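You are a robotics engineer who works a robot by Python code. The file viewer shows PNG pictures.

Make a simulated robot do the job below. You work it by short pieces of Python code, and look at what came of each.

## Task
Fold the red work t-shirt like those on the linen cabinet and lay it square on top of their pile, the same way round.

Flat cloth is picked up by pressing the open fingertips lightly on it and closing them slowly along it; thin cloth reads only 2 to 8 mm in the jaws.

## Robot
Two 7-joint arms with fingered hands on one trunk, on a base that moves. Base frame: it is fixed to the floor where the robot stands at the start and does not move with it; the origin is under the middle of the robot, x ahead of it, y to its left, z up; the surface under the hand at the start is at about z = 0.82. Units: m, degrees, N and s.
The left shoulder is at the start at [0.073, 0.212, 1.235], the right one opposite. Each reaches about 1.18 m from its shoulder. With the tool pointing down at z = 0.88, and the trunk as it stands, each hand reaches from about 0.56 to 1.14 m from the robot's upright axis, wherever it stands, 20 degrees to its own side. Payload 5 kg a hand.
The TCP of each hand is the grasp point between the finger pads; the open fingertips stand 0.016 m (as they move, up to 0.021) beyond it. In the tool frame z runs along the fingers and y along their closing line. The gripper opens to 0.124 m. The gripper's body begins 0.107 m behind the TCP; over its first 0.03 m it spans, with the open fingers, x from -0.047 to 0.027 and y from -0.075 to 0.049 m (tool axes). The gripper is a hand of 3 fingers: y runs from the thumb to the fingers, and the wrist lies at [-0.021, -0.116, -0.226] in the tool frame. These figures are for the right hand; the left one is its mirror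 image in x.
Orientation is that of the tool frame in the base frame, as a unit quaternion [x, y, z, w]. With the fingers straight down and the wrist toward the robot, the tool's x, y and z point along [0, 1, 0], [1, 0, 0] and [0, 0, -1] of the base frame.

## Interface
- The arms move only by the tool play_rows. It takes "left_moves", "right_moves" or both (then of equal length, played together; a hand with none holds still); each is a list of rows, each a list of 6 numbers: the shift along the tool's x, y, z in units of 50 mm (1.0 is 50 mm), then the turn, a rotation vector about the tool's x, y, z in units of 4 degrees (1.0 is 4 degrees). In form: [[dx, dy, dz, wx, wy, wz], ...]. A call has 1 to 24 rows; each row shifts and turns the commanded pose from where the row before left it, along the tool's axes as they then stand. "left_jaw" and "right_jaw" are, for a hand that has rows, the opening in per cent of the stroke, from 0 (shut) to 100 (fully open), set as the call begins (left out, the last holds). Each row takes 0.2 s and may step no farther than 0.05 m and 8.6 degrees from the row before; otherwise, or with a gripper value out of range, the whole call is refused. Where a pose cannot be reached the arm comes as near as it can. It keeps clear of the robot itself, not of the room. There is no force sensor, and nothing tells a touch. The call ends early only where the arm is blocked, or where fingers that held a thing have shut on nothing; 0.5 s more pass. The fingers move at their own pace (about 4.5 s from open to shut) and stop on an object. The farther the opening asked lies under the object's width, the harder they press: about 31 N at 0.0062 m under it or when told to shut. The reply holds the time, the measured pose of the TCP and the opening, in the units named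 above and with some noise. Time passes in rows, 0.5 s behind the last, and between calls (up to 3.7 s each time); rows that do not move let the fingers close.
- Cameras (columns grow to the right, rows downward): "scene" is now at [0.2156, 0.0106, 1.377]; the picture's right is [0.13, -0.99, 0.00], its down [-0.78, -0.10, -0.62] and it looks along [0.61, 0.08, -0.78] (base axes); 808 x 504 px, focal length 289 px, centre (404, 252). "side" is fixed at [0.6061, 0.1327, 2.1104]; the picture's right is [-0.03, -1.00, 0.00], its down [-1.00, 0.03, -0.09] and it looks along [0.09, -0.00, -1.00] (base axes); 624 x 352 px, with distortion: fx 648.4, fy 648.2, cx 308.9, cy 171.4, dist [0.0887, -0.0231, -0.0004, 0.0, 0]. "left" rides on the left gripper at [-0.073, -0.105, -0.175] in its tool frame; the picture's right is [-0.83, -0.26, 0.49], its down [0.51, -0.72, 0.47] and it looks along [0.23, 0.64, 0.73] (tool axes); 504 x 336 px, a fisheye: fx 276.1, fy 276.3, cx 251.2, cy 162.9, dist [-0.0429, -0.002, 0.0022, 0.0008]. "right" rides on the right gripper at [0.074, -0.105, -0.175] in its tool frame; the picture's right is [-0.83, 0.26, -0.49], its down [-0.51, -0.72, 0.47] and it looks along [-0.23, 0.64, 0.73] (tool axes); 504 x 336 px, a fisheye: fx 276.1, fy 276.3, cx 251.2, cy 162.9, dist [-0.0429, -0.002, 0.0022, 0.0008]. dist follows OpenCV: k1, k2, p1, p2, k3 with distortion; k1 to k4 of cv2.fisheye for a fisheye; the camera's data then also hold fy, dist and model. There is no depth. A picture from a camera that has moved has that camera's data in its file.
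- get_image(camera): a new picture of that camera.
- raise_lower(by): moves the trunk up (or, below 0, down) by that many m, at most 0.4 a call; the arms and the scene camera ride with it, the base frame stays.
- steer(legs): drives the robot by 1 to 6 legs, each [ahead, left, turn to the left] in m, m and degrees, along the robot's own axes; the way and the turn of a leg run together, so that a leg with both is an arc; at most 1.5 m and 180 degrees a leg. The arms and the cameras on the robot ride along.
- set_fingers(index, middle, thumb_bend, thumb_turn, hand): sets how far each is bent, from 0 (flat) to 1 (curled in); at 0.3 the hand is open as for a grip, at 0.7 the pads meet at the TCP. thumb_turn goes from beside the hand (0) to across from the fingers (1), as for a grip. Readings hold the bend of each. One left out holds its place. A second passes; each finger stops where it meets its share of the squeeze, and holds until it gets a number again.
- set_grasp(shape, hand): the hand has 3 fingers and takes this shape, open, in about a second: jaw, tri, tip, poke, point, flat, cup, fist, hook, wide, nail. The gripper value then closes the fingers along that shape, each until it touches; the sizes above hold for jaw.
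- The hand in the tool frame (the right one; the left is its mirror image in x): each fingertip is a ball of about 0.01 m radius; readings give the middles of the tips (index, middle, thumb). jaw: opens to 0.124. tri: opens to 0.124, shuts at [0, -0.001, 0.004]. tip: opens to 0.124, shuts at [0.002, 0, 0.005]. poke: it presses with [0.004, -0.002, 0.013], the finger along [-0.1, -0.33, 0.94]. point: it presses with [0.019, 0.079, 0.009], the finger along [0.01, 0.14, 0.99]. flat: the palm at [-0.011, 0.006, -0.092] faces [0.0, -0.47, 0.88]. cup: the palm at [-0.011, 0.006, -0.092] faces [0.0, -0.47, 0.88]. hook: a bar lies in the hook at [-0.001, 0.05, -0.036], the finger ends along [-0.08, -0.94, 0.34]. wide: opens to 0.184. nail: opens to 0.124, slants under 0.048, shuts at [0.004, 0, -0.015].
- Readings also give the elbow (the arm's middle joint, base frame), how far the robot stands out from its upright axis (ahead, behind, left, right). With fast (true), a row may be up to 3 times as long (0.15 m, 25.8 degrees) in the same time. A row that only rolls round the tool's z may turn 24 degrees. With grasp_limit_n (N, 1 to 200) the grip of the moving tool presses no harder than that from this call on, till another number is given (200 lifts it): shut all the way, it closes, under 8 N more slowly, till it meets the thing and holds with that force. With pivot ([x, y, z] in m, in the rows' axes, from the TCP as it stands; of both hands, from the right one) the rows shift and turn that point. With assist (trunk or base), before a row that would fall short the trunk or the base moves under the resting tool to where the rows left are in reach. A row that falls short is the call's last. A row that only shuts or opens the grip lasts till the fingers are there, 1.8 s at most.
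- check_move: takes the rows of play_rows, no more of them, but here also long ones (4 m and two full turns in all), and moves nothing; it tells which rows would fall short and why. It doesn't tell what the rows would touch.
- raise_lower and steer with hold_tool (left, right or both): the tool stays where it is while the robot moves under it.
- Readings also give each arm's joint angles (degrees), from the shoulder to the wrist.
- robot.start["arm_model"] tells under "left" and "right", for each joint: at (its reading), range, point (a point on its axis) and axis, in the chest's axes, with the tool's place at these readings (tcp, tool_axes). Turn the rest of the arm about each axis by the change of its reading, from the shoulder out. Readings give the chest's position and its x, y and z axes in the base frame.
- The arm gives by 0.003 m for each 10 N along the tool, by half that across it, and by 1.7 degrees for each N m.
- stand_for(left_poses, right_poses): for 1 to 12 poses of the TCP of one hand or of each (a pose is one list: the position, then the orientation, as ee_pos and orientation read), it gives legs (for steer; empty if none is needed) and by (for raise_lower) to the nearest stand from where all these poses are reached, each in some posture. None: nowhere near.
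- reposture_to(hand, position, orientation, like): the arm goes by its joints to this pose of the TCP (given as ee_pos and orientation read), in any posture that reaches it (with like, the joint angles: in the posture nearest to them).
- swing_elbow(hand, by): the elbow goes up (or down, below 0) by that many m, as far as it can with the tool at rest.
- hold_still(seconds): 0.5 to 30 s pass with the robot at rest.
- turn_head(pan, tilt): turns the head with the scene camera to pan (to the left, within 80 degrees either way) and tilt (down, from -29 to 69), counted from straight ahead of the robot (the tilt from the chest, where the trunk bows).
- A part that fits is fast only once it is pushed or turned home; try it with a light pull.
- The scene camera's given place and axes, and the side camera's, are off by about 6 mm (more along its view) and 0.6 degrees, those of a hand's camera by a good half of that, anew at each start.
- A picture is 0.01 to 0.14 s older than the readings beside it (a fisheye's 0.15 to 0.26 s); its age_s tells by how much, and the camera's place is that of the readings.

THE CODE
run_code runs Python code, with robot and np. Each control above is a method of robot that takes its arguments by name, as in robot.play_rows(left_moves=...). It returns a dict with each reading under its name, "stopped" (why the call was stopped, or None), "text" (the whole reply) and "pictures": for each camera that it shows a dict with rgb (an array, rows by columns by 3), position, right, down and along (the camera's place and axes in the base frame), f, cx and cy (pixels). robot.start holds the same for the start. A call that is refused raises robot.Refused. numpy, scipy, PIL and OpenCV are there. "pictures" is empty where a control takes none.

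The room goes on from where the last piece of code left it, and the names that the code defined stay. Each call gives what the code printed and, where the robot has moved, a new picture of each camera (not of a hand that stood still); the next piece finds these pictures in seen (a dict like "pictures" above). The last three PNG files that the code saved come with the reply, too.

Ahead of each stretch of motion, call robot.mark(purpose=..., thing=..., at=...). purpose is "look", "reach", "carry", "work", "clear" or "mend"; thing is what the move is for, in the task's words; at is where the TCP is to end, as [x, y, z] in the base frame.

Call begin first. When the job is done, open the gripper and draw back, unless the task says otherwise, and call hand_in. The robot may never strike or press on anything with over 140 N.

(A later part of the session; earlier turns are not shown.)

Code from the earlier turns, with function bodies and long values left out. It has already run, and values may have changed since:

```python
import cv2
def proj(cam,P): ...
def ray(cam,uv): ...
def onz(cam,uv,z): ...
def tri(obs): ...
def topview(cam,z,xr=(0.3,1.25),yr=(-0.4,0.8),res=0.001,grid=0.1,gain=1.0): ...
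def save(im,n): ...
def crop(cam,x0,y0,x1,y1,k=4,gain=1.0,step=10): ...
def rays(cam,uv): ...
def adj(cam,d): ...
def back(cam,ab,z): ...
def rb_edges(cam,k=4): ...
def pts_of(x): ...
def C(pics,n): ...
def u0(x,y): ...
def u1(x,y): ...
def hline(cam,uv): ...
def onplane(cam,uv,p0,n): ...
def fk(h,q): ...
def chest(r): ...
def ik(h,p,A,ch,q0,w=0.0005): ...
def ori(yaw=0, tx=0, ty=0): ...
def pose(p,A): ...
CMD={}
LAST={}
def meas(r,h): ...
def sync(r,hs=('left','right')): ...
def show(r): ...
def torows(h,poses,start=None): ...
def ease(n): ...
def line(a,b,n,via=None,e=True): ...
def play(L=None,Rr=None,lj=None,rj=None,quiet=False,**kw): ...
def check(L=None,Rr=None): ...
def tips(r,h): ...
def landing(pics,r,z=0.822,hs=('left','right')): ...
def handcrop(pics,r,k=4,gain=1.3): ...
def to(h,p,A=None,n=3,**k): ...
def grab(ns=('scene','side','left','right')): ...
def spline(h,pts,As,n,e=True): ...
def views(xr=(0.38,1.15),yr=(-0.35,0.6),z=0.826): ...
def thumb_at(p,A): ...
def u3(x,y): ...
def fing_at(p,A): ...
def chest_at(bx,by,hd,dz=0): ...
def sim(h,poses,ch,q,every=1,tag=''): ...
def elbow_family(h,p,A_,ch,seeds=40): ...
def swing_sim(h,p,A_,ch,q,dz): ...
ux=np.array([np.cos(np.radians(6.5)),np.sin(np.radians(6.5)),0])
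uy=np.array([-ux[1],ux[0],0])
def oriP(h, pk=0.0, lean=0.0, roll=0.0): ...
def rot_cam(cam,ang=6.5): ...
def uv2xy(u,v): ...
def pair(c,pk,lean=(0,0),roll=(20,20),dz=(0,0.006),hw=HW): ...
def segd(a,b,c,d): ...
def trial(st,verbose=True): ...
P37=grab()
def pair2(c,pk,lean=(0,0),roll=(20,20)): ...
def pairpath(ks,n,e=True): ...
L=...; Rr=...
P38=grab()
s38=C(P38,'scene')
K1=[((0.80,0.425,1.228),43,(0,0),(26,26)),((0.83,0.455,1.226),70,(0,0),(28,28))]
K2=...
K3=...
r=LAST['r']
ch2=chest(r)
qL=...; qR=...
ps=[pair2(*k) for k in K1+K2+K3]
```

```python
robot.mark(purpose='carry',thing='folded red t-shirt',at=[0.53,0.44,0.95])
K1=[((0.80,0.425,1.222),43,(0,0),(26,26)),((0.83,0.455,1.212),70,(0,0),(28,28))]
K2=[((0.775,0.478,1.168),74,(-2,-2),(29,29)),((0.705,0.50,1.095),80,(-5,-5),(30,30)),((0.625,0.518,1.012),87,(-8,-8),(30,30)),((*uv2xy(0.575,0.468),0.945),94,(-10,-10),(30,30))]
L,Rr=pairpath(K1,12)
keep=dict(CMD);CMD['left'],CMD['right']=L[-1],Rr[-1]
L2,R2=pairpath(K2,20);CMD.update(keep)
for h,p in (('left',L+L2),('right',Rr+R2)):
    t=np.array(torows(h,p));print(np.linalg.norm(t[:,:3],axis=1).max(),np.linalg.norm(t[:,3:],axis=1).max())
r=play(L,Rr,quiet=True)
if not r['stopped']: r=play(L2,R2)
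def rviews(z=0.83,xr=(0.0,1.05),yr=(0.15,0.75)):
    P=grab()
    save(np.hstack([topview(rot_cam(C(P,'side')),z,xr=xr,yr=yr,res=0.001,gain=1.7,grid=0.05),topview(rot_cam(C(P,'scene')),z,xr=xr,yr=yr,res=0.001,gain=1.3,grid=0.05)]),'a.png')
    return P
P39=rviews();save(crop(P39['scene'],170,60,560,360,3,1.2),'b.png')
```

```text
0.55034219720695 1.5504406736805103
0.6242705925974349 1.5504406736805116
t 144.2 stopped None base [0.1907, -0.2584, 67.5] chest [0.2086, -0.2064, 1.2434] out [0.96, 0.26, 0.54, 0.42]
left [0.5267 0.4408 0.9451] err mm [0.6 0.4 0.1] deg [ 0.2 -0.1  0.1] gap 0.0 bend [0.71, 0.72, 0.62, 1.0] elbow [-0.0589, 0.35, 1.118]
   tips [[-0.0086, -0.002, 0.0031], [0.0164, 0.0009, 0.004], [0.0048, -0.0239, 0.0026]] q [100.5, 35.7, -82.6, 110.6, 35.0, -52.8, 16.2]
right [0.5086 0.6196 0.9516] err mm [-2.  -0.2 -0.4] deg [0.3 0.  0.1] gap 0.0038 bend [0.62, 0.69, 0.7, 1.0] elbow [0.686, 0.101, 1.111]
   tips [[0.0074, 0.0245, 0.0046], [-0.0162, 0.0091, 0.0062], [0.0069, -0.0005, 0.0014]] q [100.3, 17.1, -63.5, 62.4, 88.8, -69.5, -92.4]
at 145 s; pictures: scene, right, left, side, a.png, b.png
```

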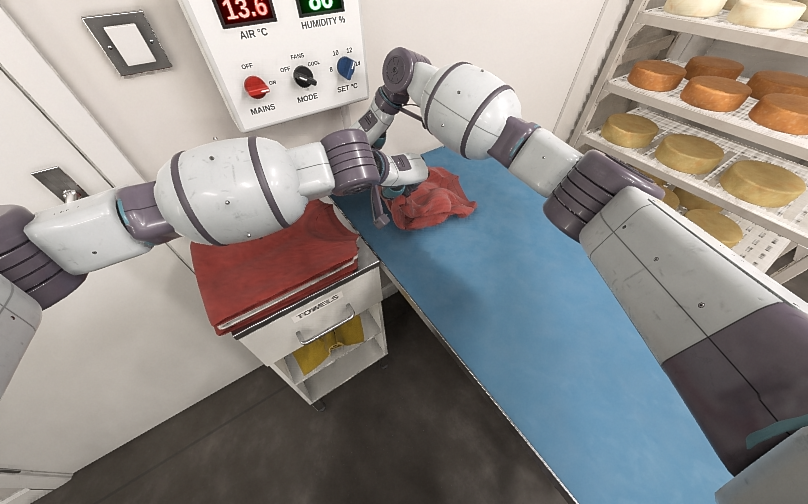

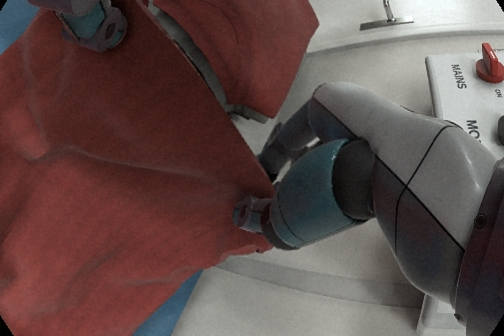

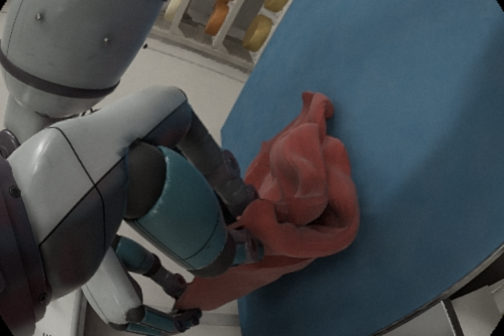

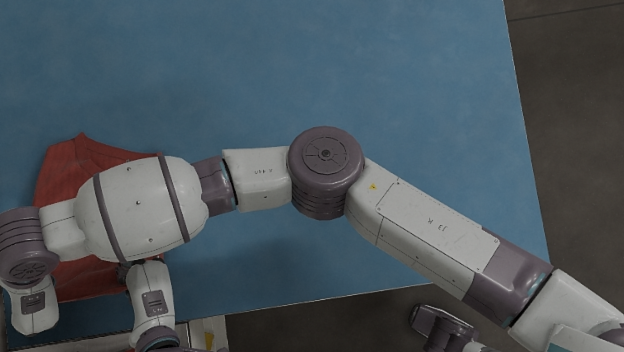

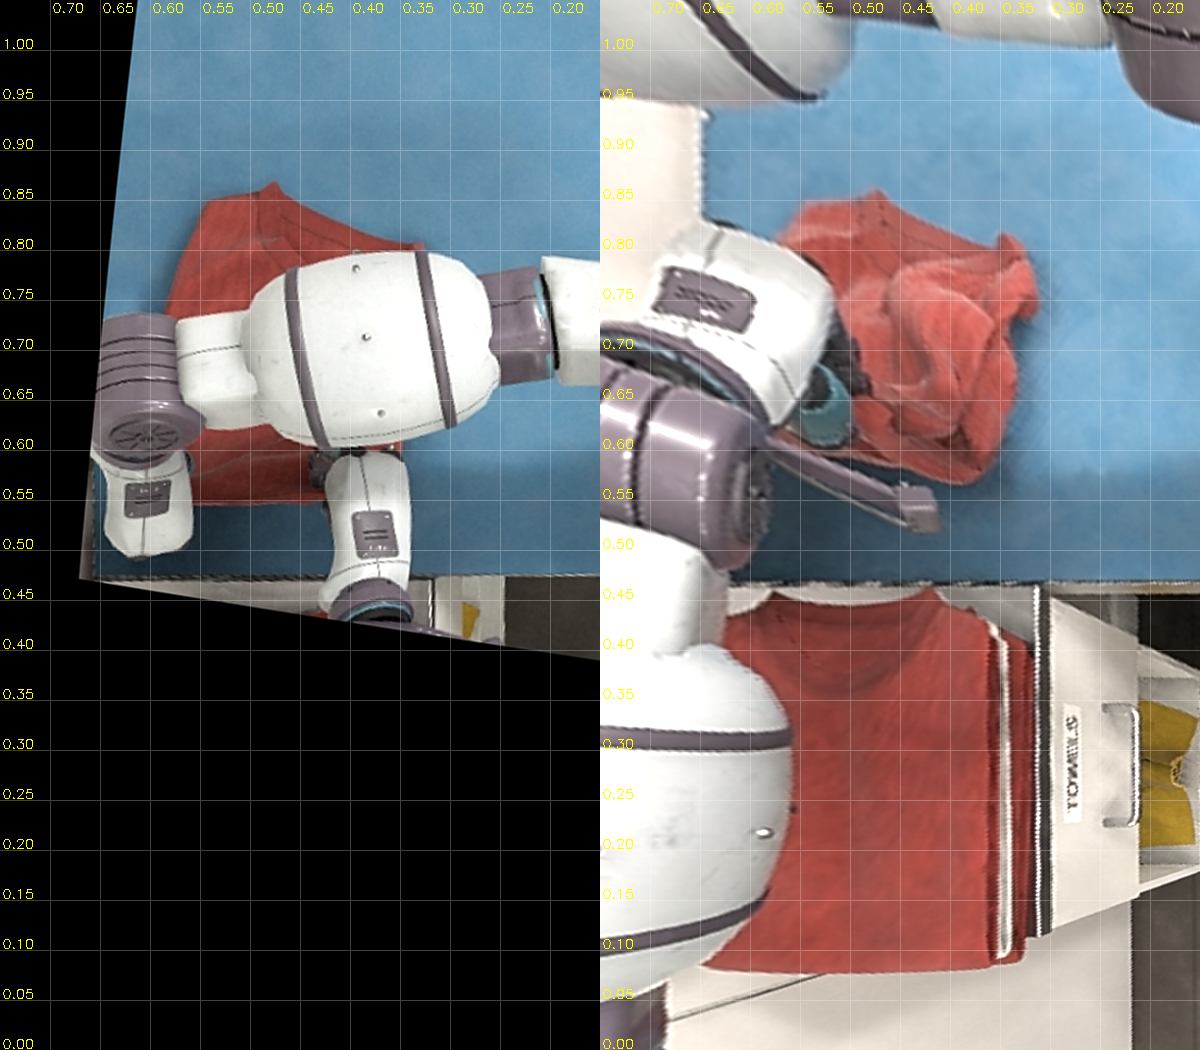

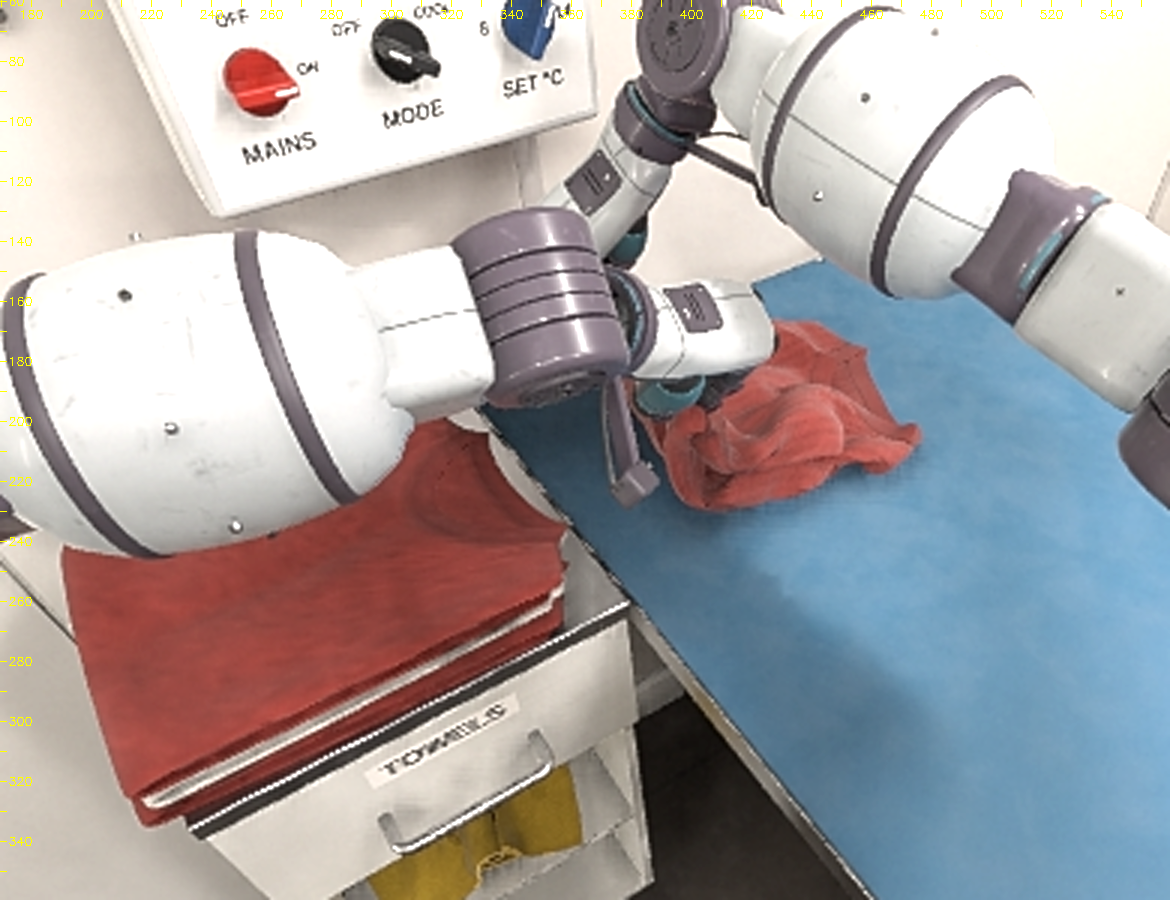

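```python
P40=grab()
show(LAST['r'])
print(CMD)
import inspect
```

```text
t 144.2 stopped None base [0.1907, -0.2584, 67.5] chest [0.2086, -0.2064, 1.2434] out [0.96, 0.26, 0.54, 0.42]
left [0.5267 0.4408 0.9451] err mm [0.6 0.4 0.1] deg [ 0.2 -0.1  0.1] gap 0.0 bend [0.71, 0.72, 0.62, 1.0] elbow [-0.0589, 0.35, 1.118]
   tips [[-0.0086, -0.002, 0.0031], [0.0164, 0.0009, 0.004], [0.0048, -0.0239, 0.0026]] q [100.5, 35.7, -82.6, 110.6, 35.0, -52.8, 16.2]
right [0.5086 0.6196 0.9516] err mm [-2.  -0.2 -0.4] deg [0.3 0.  0.1] gap 0.0038 bend [0.62, 0.69, 0.7, 1.0] elbow [0.686, 0.101, 1.111]
   tips [[0.0074, 0.0245, 0.0046], [-0.0162, 0.0091, 0.0062], [0.0069, -0.0005, 0.0014]] q [100.3, 17.1, -63.5, 62.4, 88.8, -69.5, -92.4]
{'left': (array([0.52609914, 0.44040735, 0.945     ]), array([[-0.14702347,  0.98240881,  0.11513917],
       [ 0.85785927,  0.06869672,  0.50927226],
       [ 0.49240388,  0.17364818, -0.85286853]])), 'right': (array([0.51055028, 0.61975961, 0.952     ]), array([[ 0.14702347, -0.98240881,  0.11513917],
       [-0.85785927, -0.06869672,  0.50927226],
       [-0.49240388, -0.17364818, -0.85286853]]))}
at 145 s; pictures: none, as the robot has not moved
```

```python
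P40=rviews()
save(cv2.resize(P40['scene']['rgb'],None,fx=2,fy=2,interpolation=cv2.INTER_CUBIC),'b.png')
save(np.hstack([cv2.resize(P40[k]['rgb'],None,fx=1.8,fy=1.8,interpolation=cv2.INTER_CUBIC) for k in ('left','right')]),'c.png')
```

```text
at 145 s; pictures: a.png, b.png, c.png
```

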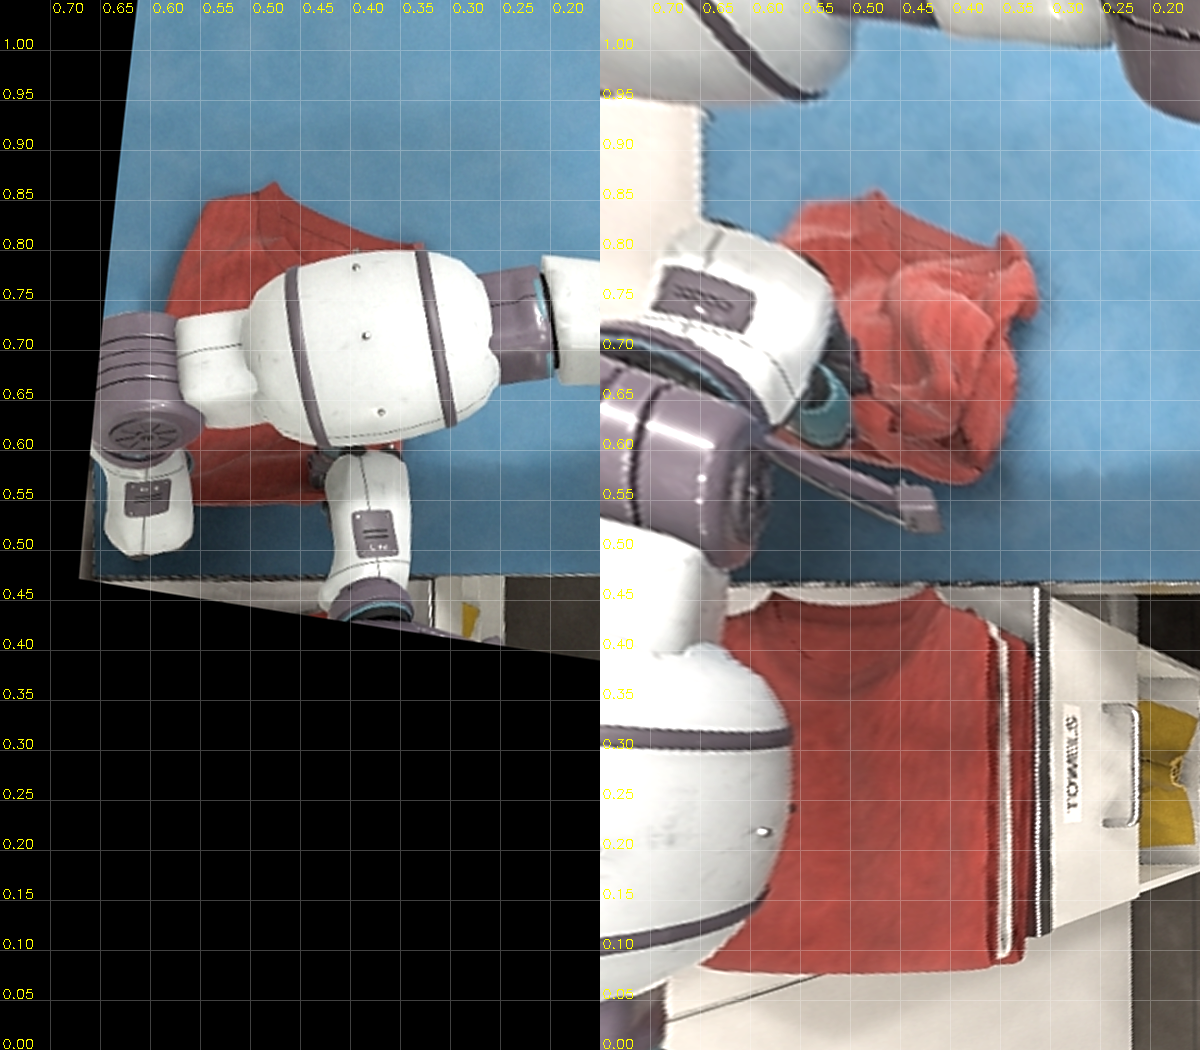

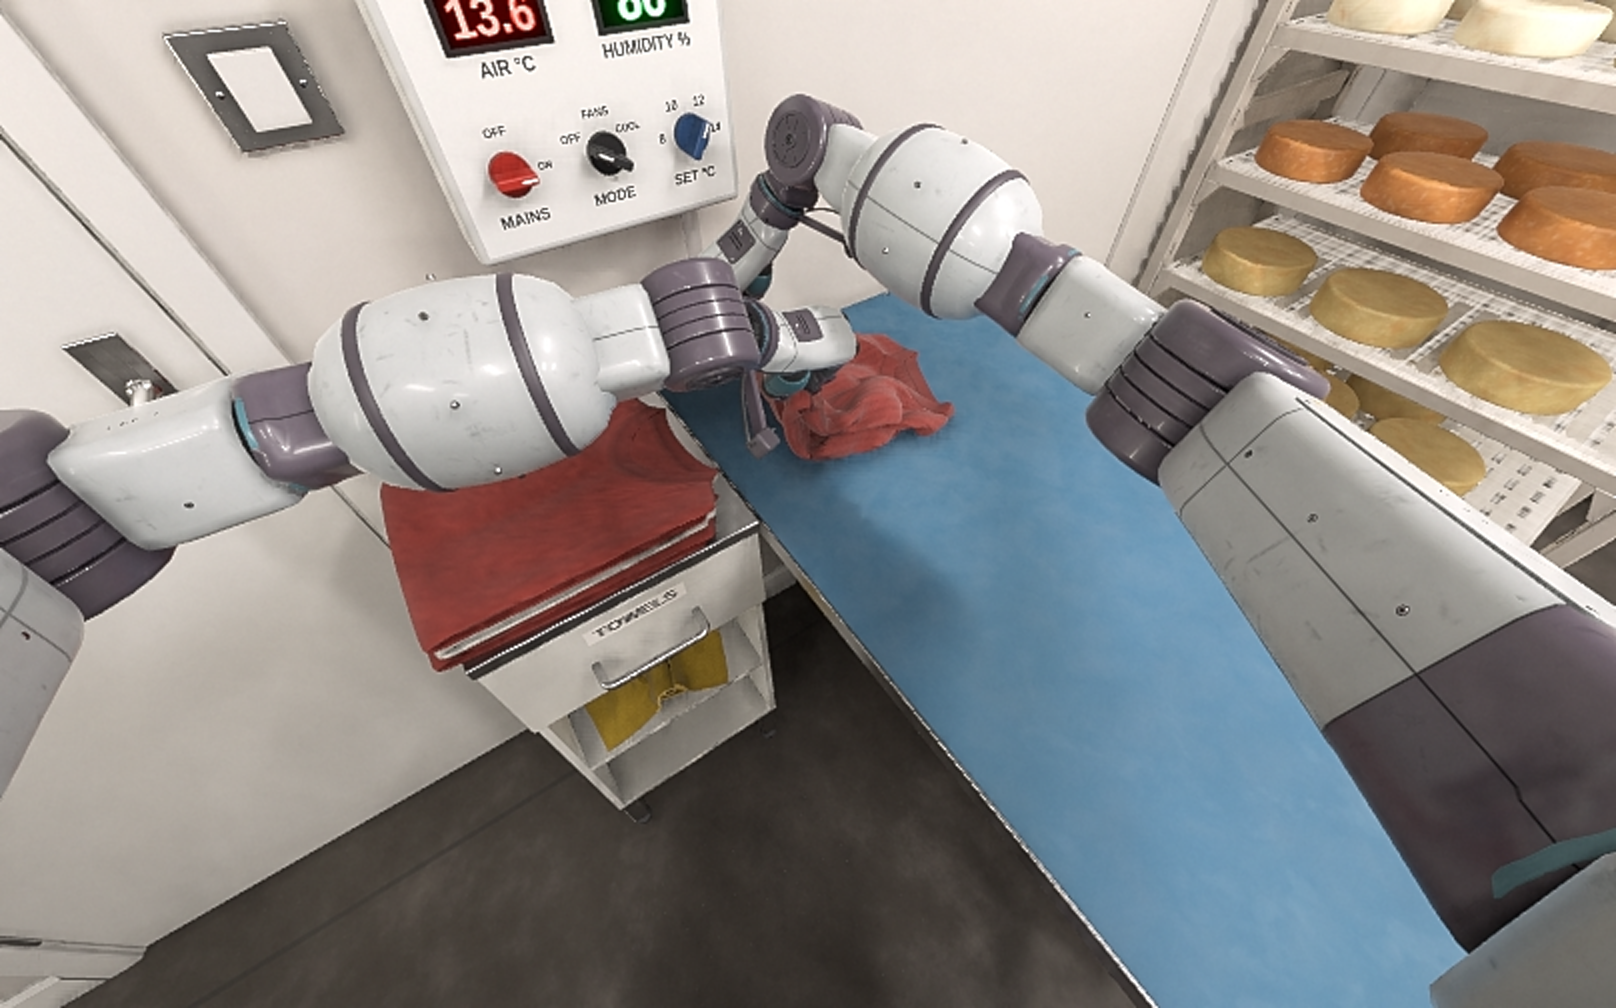

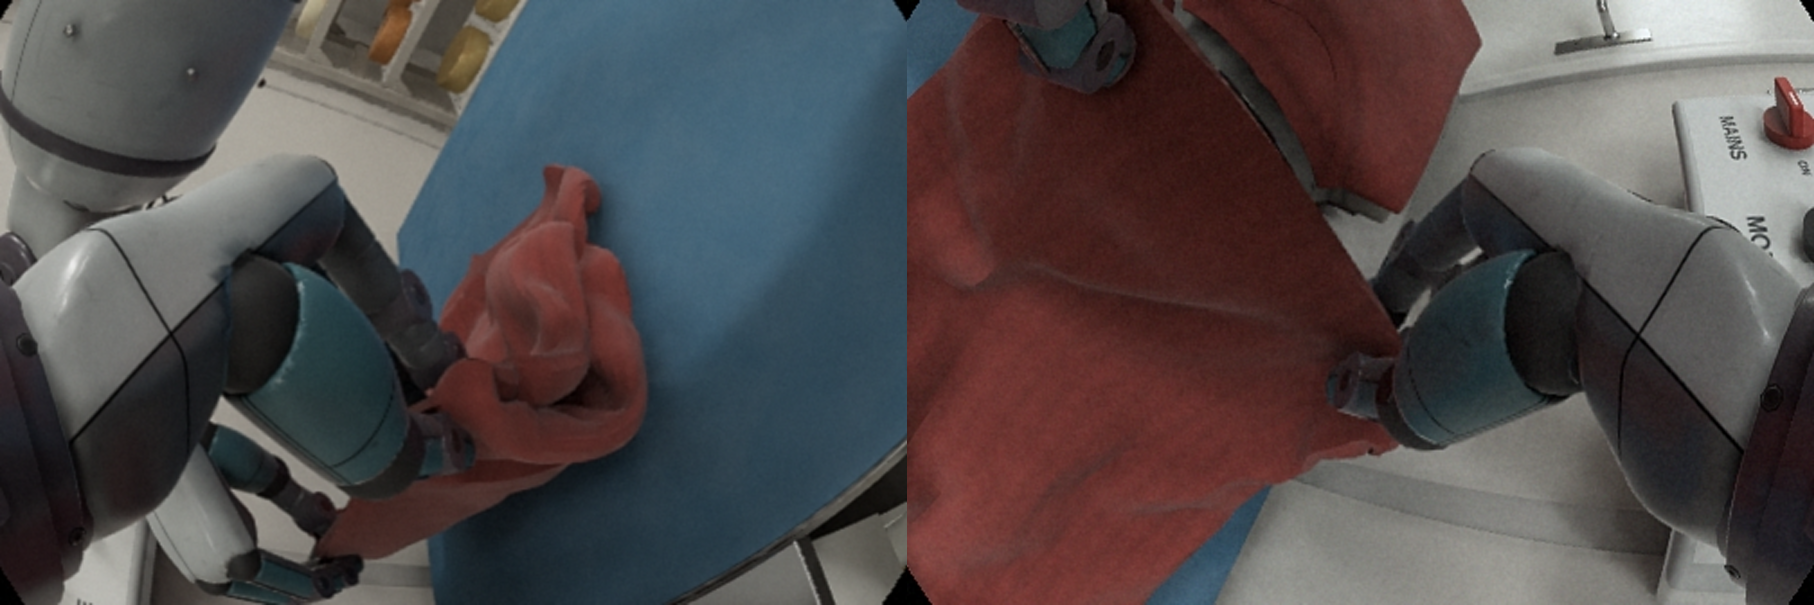

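```python
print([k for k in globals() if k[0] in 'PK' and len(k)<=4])
for k in ('K','K1','K2','K3'):
    if k in globals():
        print(k)
        try:
            for e in globals()[k]:
                c=np.array(e[0]);print('  uv',np.round([c[:2]@ux[:2],c[:2]@uy[:2],c[2]],3),e[1:])
        except Exception as ex: print(globals()[k],ex)
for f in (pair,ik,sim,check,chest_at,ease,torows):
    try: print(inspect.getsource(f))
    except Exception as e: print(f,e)
ims=[]
for k in ('P37','P38','P39'):
    if k in globals():
        ims.append(cv2.resize(globals()[k]['scene']['rgb'][0:330,200:700],None,fx=1.5,fy=1.5,interpolation=cv2.INTER_CUBIC))
save(np.vstack(ims),'a.png')
save(crop(P40['scene'],370,150,500,250,k=10,gain=1.1),'b.png')
save(crop(P40['left'],200,70,400,320,k=5,gain=1.7),'c.png')
```

```text
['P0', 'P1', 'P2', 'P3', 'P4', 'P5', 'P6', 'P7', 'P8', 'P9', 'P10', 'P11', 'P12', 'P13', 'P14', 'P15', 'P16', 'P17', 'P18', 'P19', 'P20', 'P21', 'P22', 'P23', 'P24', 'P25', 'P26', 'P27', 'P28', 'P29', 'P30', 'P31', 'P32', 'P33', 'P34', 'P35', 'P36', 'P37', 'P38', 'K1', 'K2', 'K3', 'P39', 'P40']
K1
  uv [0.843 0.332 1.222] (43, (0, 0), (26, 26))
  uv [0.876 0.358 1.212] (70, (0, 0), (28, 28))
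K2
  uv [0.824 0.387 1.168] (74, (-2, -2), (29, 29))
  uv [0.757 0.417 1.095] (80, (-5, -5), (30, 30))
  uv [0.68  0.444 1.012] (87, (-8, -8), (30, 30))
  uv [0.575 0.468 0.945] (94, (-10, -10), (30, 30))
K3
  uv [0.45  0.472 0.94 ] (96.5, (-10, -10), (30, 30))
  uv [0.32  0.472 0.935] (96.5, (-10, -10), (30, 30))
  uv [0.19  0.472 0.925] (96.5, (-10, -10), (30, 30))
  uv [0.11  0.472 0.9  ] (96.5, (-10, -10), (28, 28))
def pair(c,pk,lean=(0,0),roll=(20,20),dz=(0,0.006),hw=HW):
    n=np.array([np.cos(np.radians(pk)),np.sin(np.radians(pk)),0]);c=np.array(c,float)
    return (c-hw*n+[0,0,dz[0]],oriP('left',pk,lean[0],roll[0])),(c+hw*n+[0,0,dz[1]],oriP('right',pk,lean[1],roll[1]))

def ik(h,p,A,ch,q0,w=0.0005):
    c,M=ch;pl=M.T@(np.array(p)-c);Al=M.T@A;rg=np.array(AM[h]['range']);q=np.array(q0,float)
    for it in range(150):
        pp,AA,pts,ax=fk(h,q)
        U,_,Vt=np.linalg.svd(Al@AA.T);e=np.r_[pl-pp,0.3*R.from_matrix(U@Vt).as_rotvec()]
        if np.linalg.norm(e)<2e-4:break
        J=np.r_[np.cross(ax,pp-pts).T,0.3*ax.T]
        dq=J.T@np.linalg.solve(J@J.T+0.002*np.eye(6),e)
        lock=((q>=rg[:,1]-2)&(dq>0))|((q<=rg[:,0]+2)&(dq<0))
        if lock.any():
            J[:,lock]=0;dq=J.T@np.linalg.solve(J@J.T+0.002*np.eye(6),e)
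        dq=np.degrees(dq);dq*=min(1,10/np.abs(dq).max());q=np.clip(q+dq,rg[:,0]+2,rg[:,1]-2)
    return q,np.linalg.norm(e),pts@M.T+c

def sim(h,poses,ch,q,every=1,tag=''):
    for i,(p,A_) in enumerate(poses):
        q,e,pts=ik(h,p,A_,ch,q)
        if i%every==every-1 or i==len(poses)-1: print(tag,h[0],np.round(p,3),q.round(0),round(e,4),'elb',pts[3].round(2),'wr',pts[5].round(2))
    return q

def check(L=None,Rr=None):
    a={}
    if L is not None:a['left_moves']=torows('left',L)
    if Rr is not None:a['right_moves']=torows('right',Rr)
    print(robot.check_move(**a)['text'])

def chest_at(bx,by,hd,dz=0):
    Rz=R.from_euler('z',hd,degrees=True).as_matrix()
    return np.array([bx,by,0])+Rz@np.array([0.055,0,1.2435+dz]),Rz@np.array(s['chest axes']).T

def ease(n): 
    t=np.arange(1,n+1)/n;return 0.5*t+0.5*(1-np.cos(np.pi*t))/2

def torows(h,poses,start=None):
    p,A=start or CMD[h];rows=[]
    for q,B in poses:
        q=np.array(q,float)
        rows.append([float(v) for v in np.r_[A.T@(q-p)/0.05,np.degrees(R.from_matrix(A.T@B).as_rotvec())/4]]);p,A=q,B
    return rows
at 145 s; pictures: a.png, b.png, c.png
```

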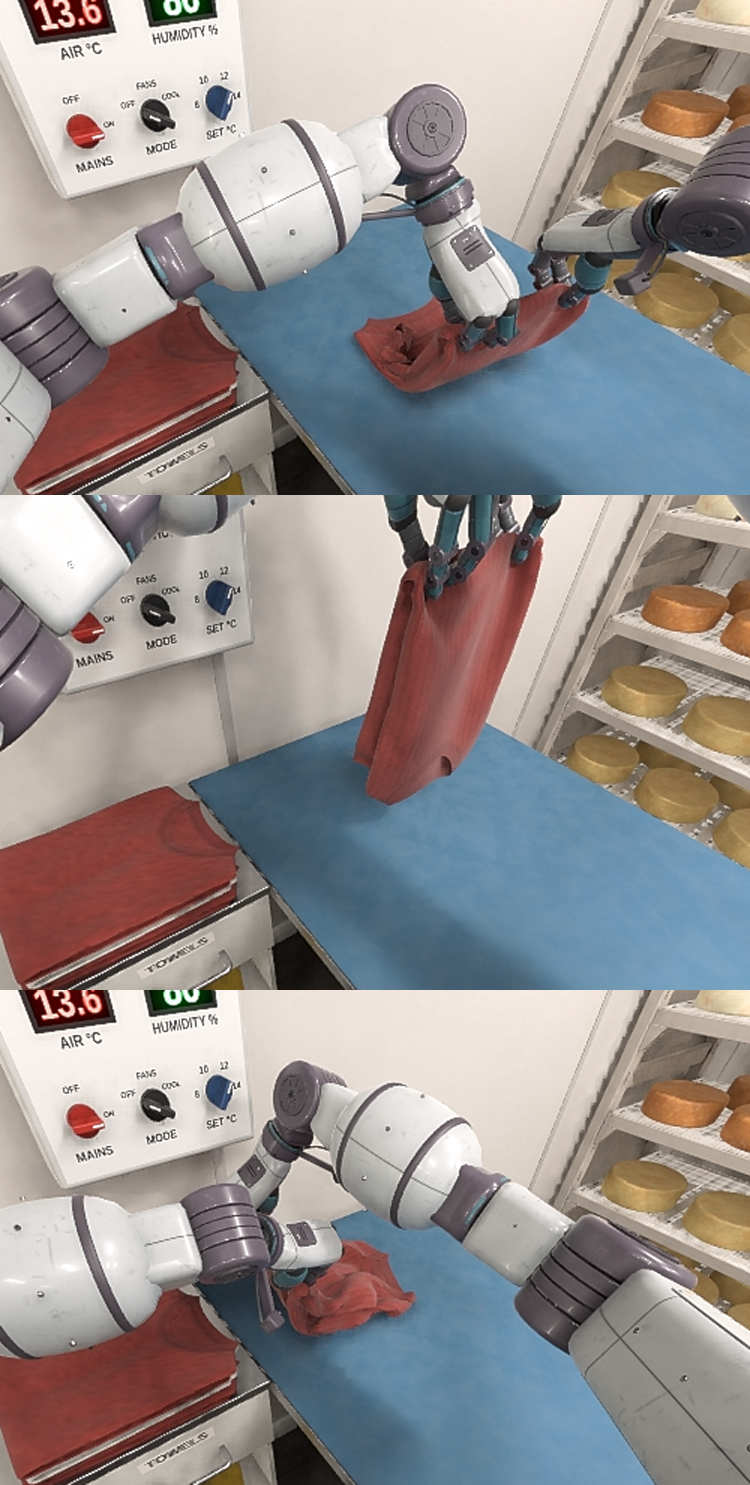

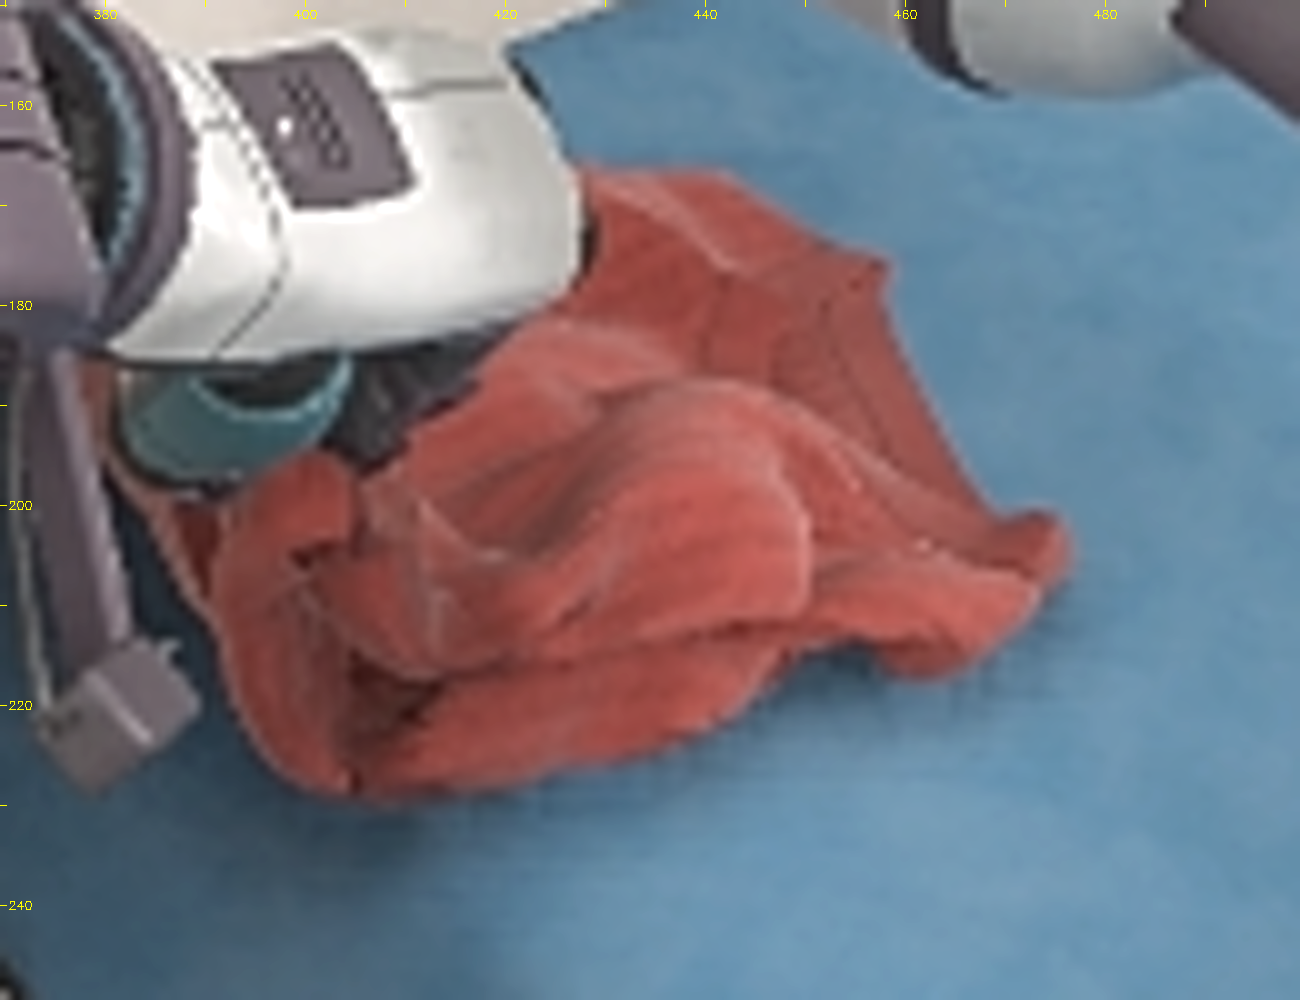

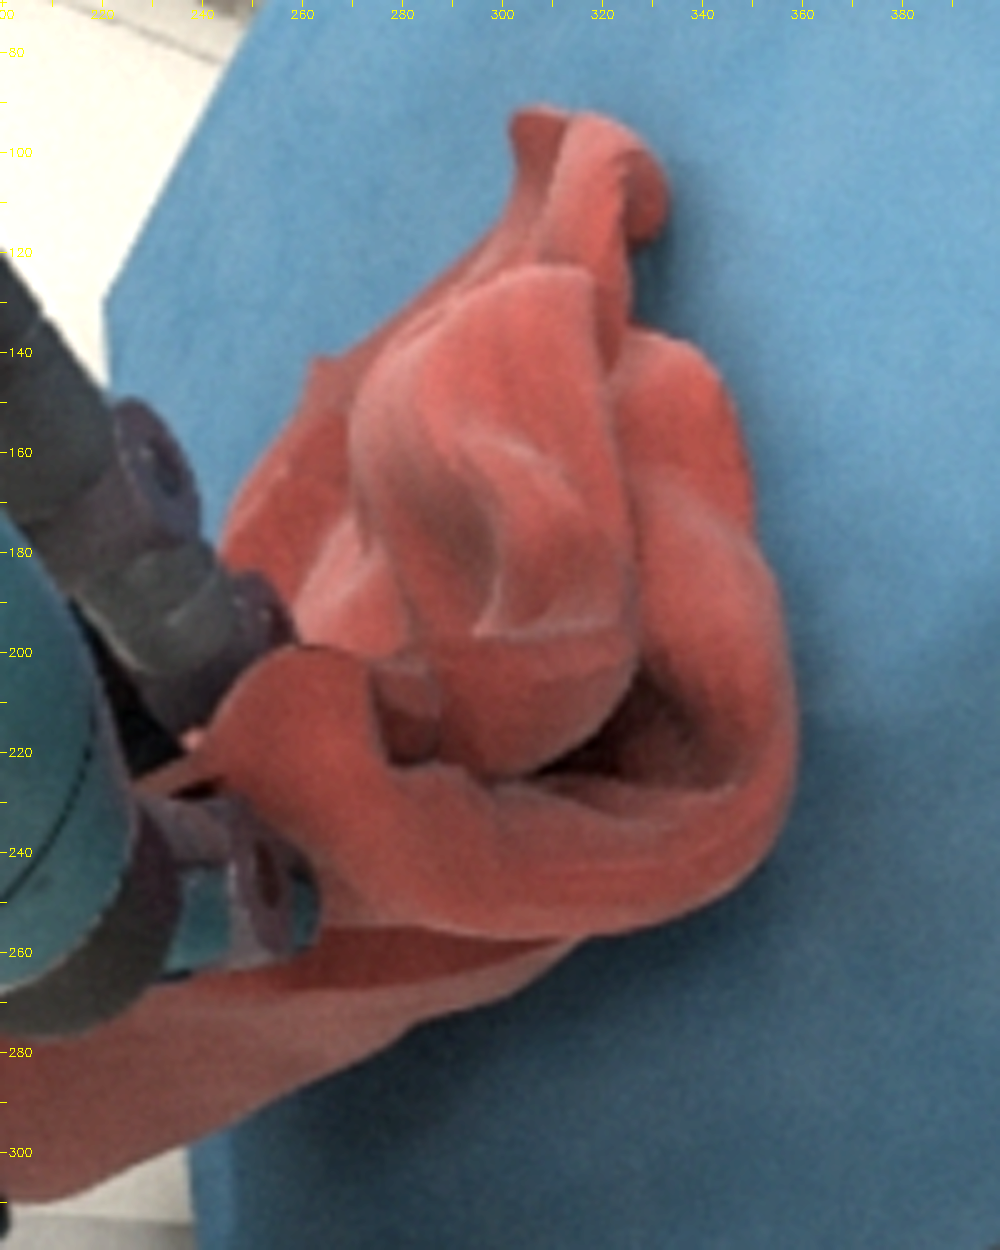

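```python
K4=[((*uv2xy(0.535,0.467),0.995),95.5,(-10,-10),(30,30)),((*uv2xy(0.485,0.467),1.028),96.5,(-10,-10),(30,30))]
L,Rr=pairpath(K4,10)
check(L,Rr)
# clearance of the right hand's hull from the knobs / panel
def hull(p,A):
    pts=[]
    for x in (-0.037,0.031):
        for y in (-0.05,0.06):
            for z in np.linspace(-0.107,0.0,8): pts.append([x,y,z])
    for x in (-0.047,0.027):
        for y in (-0.075,0.049):
            for z in np.linspace(-0.17,-0.107,4): pts.append([x,y,z])
    W=np.array(pts)@A.T+p
    return np.c_[W[:,:2]@ux[:2],W[:,:2]@uy[:2],W[:,2]]
H=hull(*Rr[-1]);print('max v above 1.08',H[H[:,2]>1.07,1].max(),'above 1.12',H[H[:,2]>1.12,1].max())
```

```text
every row is in reach
left fingertips at the last pose, as now bent (base frame): [[0.442, 0.424, 1.021], [0.44, 0.446, 1.033], [0.418, 0.433, 1.024]]
right fingertips at the last pose, as now bent (base frame): [[0.395, 0.6, 1.023], [0.405, 0.623, 1.036], [0.418, 0.603, 1.029]]
max v above 1.08 0.581400082797167 above 1.12 0.5508286542257383
at 145 s; pictures: scene, side
```

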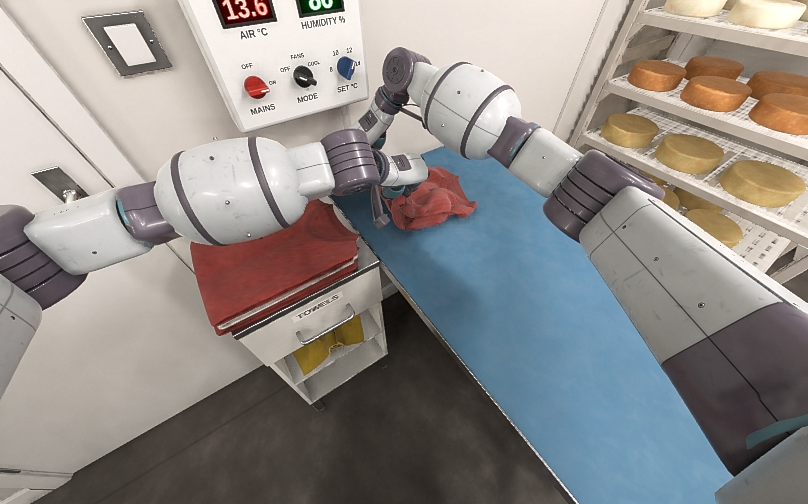

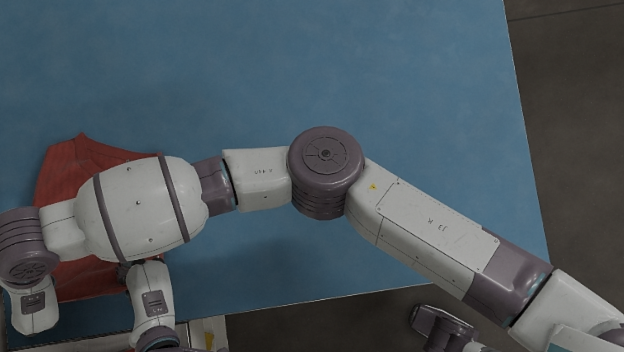

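```python
save(crop(P40['right'],410,20,504,200,k=6,gain=1.5),'a.png')
save(crop(P40['scene'],220,40,390,150,k=7,gain=1.0),'b.png')
```

```text
at 145 s; pictures: a.png, b.png
```

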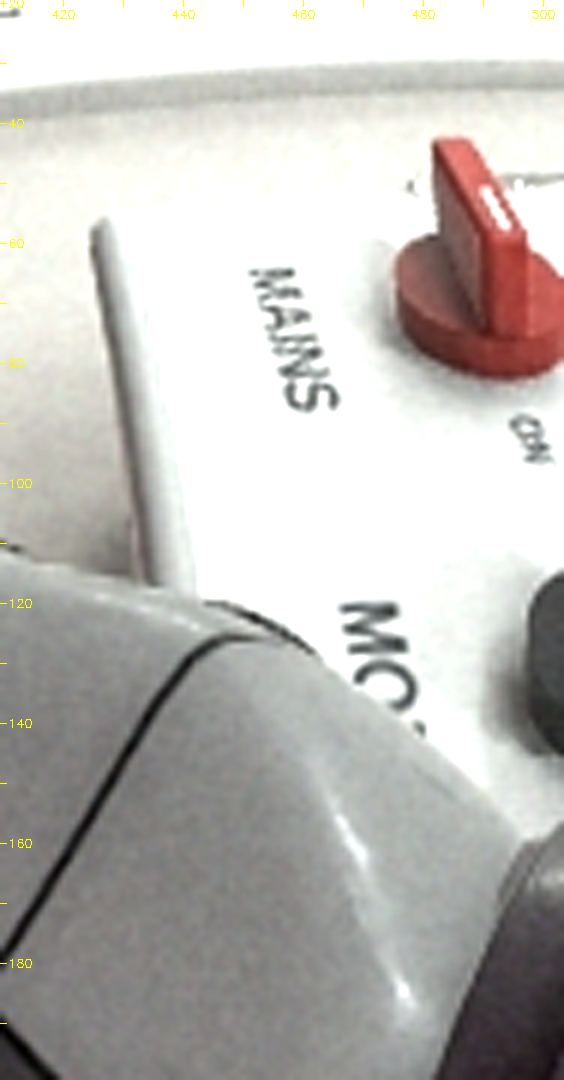

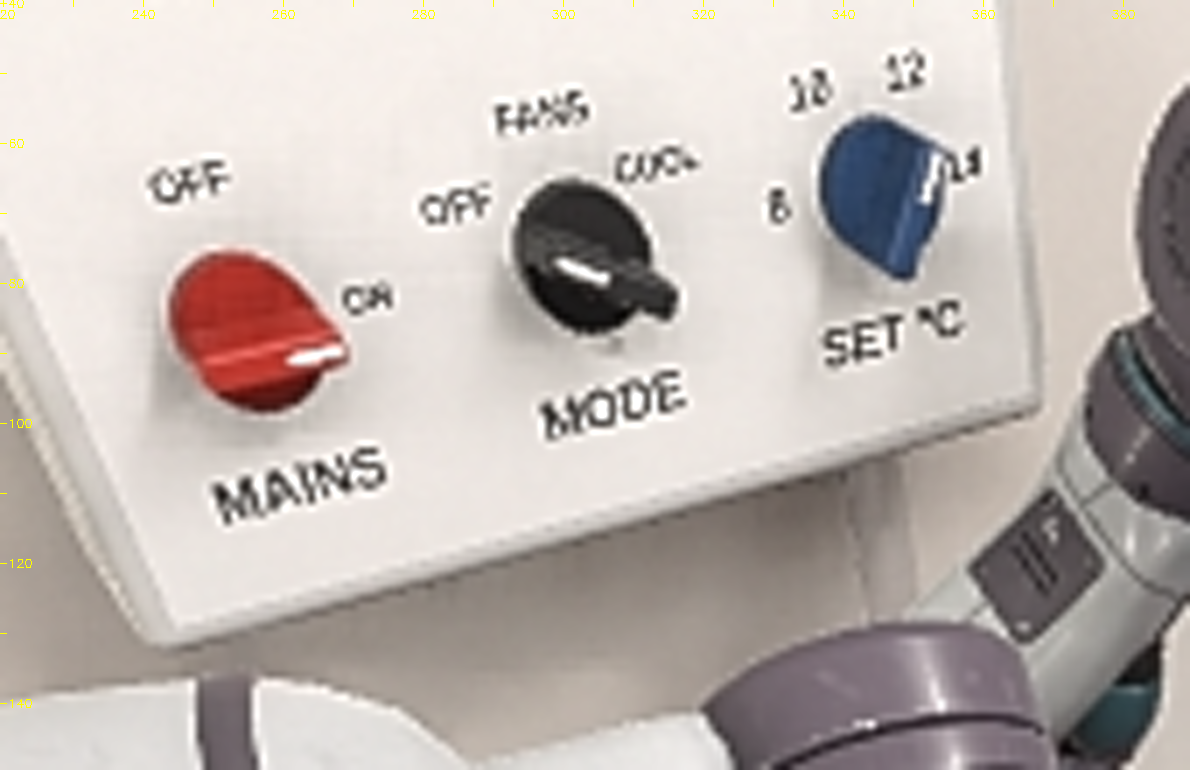

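```python
cs,cr=C(P40,'scene'),C(P40,'right')
def U(p): return np.round([p[:2]@ux[:2],p[:2]@uy[:2],p[2]],3)
for nm,a,b in [('mark',(264.5,90),(492.3,54)),('bar left',(249,93),(484.5,43)),('corner',(242,130),(427,57)),('M of MODE',(298.5,99.5),(471,122)),('S of MAINS',(272.5,106),(463,85.5))]:
    p,e=tri([(cs,a),(cr,b)]);print(nm,U(p),np.round(e,1))
```

```text
mark [0.38  0.561 1.168] [0.9 1.3]
bar left [0.351 0.563 1.168] [0.6 0.9]
corner [0.313 0.599 1.089] [0.2 0.2]
M of MODE [0.448 0.595 1.123] [0.7 1.3]
S of MAINS [0.39  0.594 1.125] [1.1 1.8]
at 145 s; pictures: none, as the robot has not moved
```

```python
K4=[((*uv2xy(0.535,0.459),0.99),95.5,(-10,-10),(30,30)),((*uv2xy(0.475,0.455),1.02),96.5,(-10,-10),(30,30))]
L,Rr=pairpath(K4,10)
for q in Rr[::3]+[Rr[-1]]:
    H=hull(*q);print(H[H[:,2]>1.075,1].max().round(3),H[H[:,2]>1.135,1].max().round(3) if (H[:,2]>1.135).any() else None)
robot.mark(purpose='mend',thing='red work t-shirt',at=[float(x) for x in L[-1][0]])
r=play(L,Rr)
P41=rviews()
save(crop(P41['scene'],290,110,520,270,k=6,gain=1.1),'b.png')
save(np.hstack([np.clip(cv2.resize(P41[k]['rgb'],None,fx=1.8,fy=1.8,interpolation=cv2.INTER_CUBIC)*1.4,0,255).astype(np.uint8) for k in ('left','right')]),'c.png')
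```

```text
0.542 0.511
0.544 0.516
0.555 0.533
0.562 0.532
0.562 0.532
t 146.9 stopped None base [0.1907, -0.2584, 67.5] chest [0.2083, -0.2066, 1.2433] out [0.9, 0.26, 0.62, 0.4]
left [0.4323 0.4169 1.0201] err mm [0.2 0.3 0.1] deg [-0.3  0.  -0.4] gap 0.0 bend [0.71, 0.72, 0.62, 1.0] elbow [-0.1461, 0.3359, 1.1601]
   tips [[-0.0086, -0.002, 0.0031], [0.0164, 0.0009, 0.004], [0.0048, -0.0239, 0.0026]] q [104.5, 46.8, -78.9, 123.5, 42.2, -58.3, 16.7]
right [0.4077 0.5944 1.0269] err mm [-1.1 -0.7 -0.1] deg [ 0.   0.  -0.3] gap 0.0038 bend [0.62, 0.7, 0.7, 1.0] elbow [0.6731, 0.1179, 1.1369]
   tips [[0.0074, 0.0245, 0.0046], [-0.0162, 0.0091, 0.0062], [0.0069, -0.0005, 0.0014]] q [103.9, 14.8, -64.2, 72.3, 87.2, -72.0, -80.2]
at 147 s; pictures: scene, right, left, side, a.png, b.png, c.png
```

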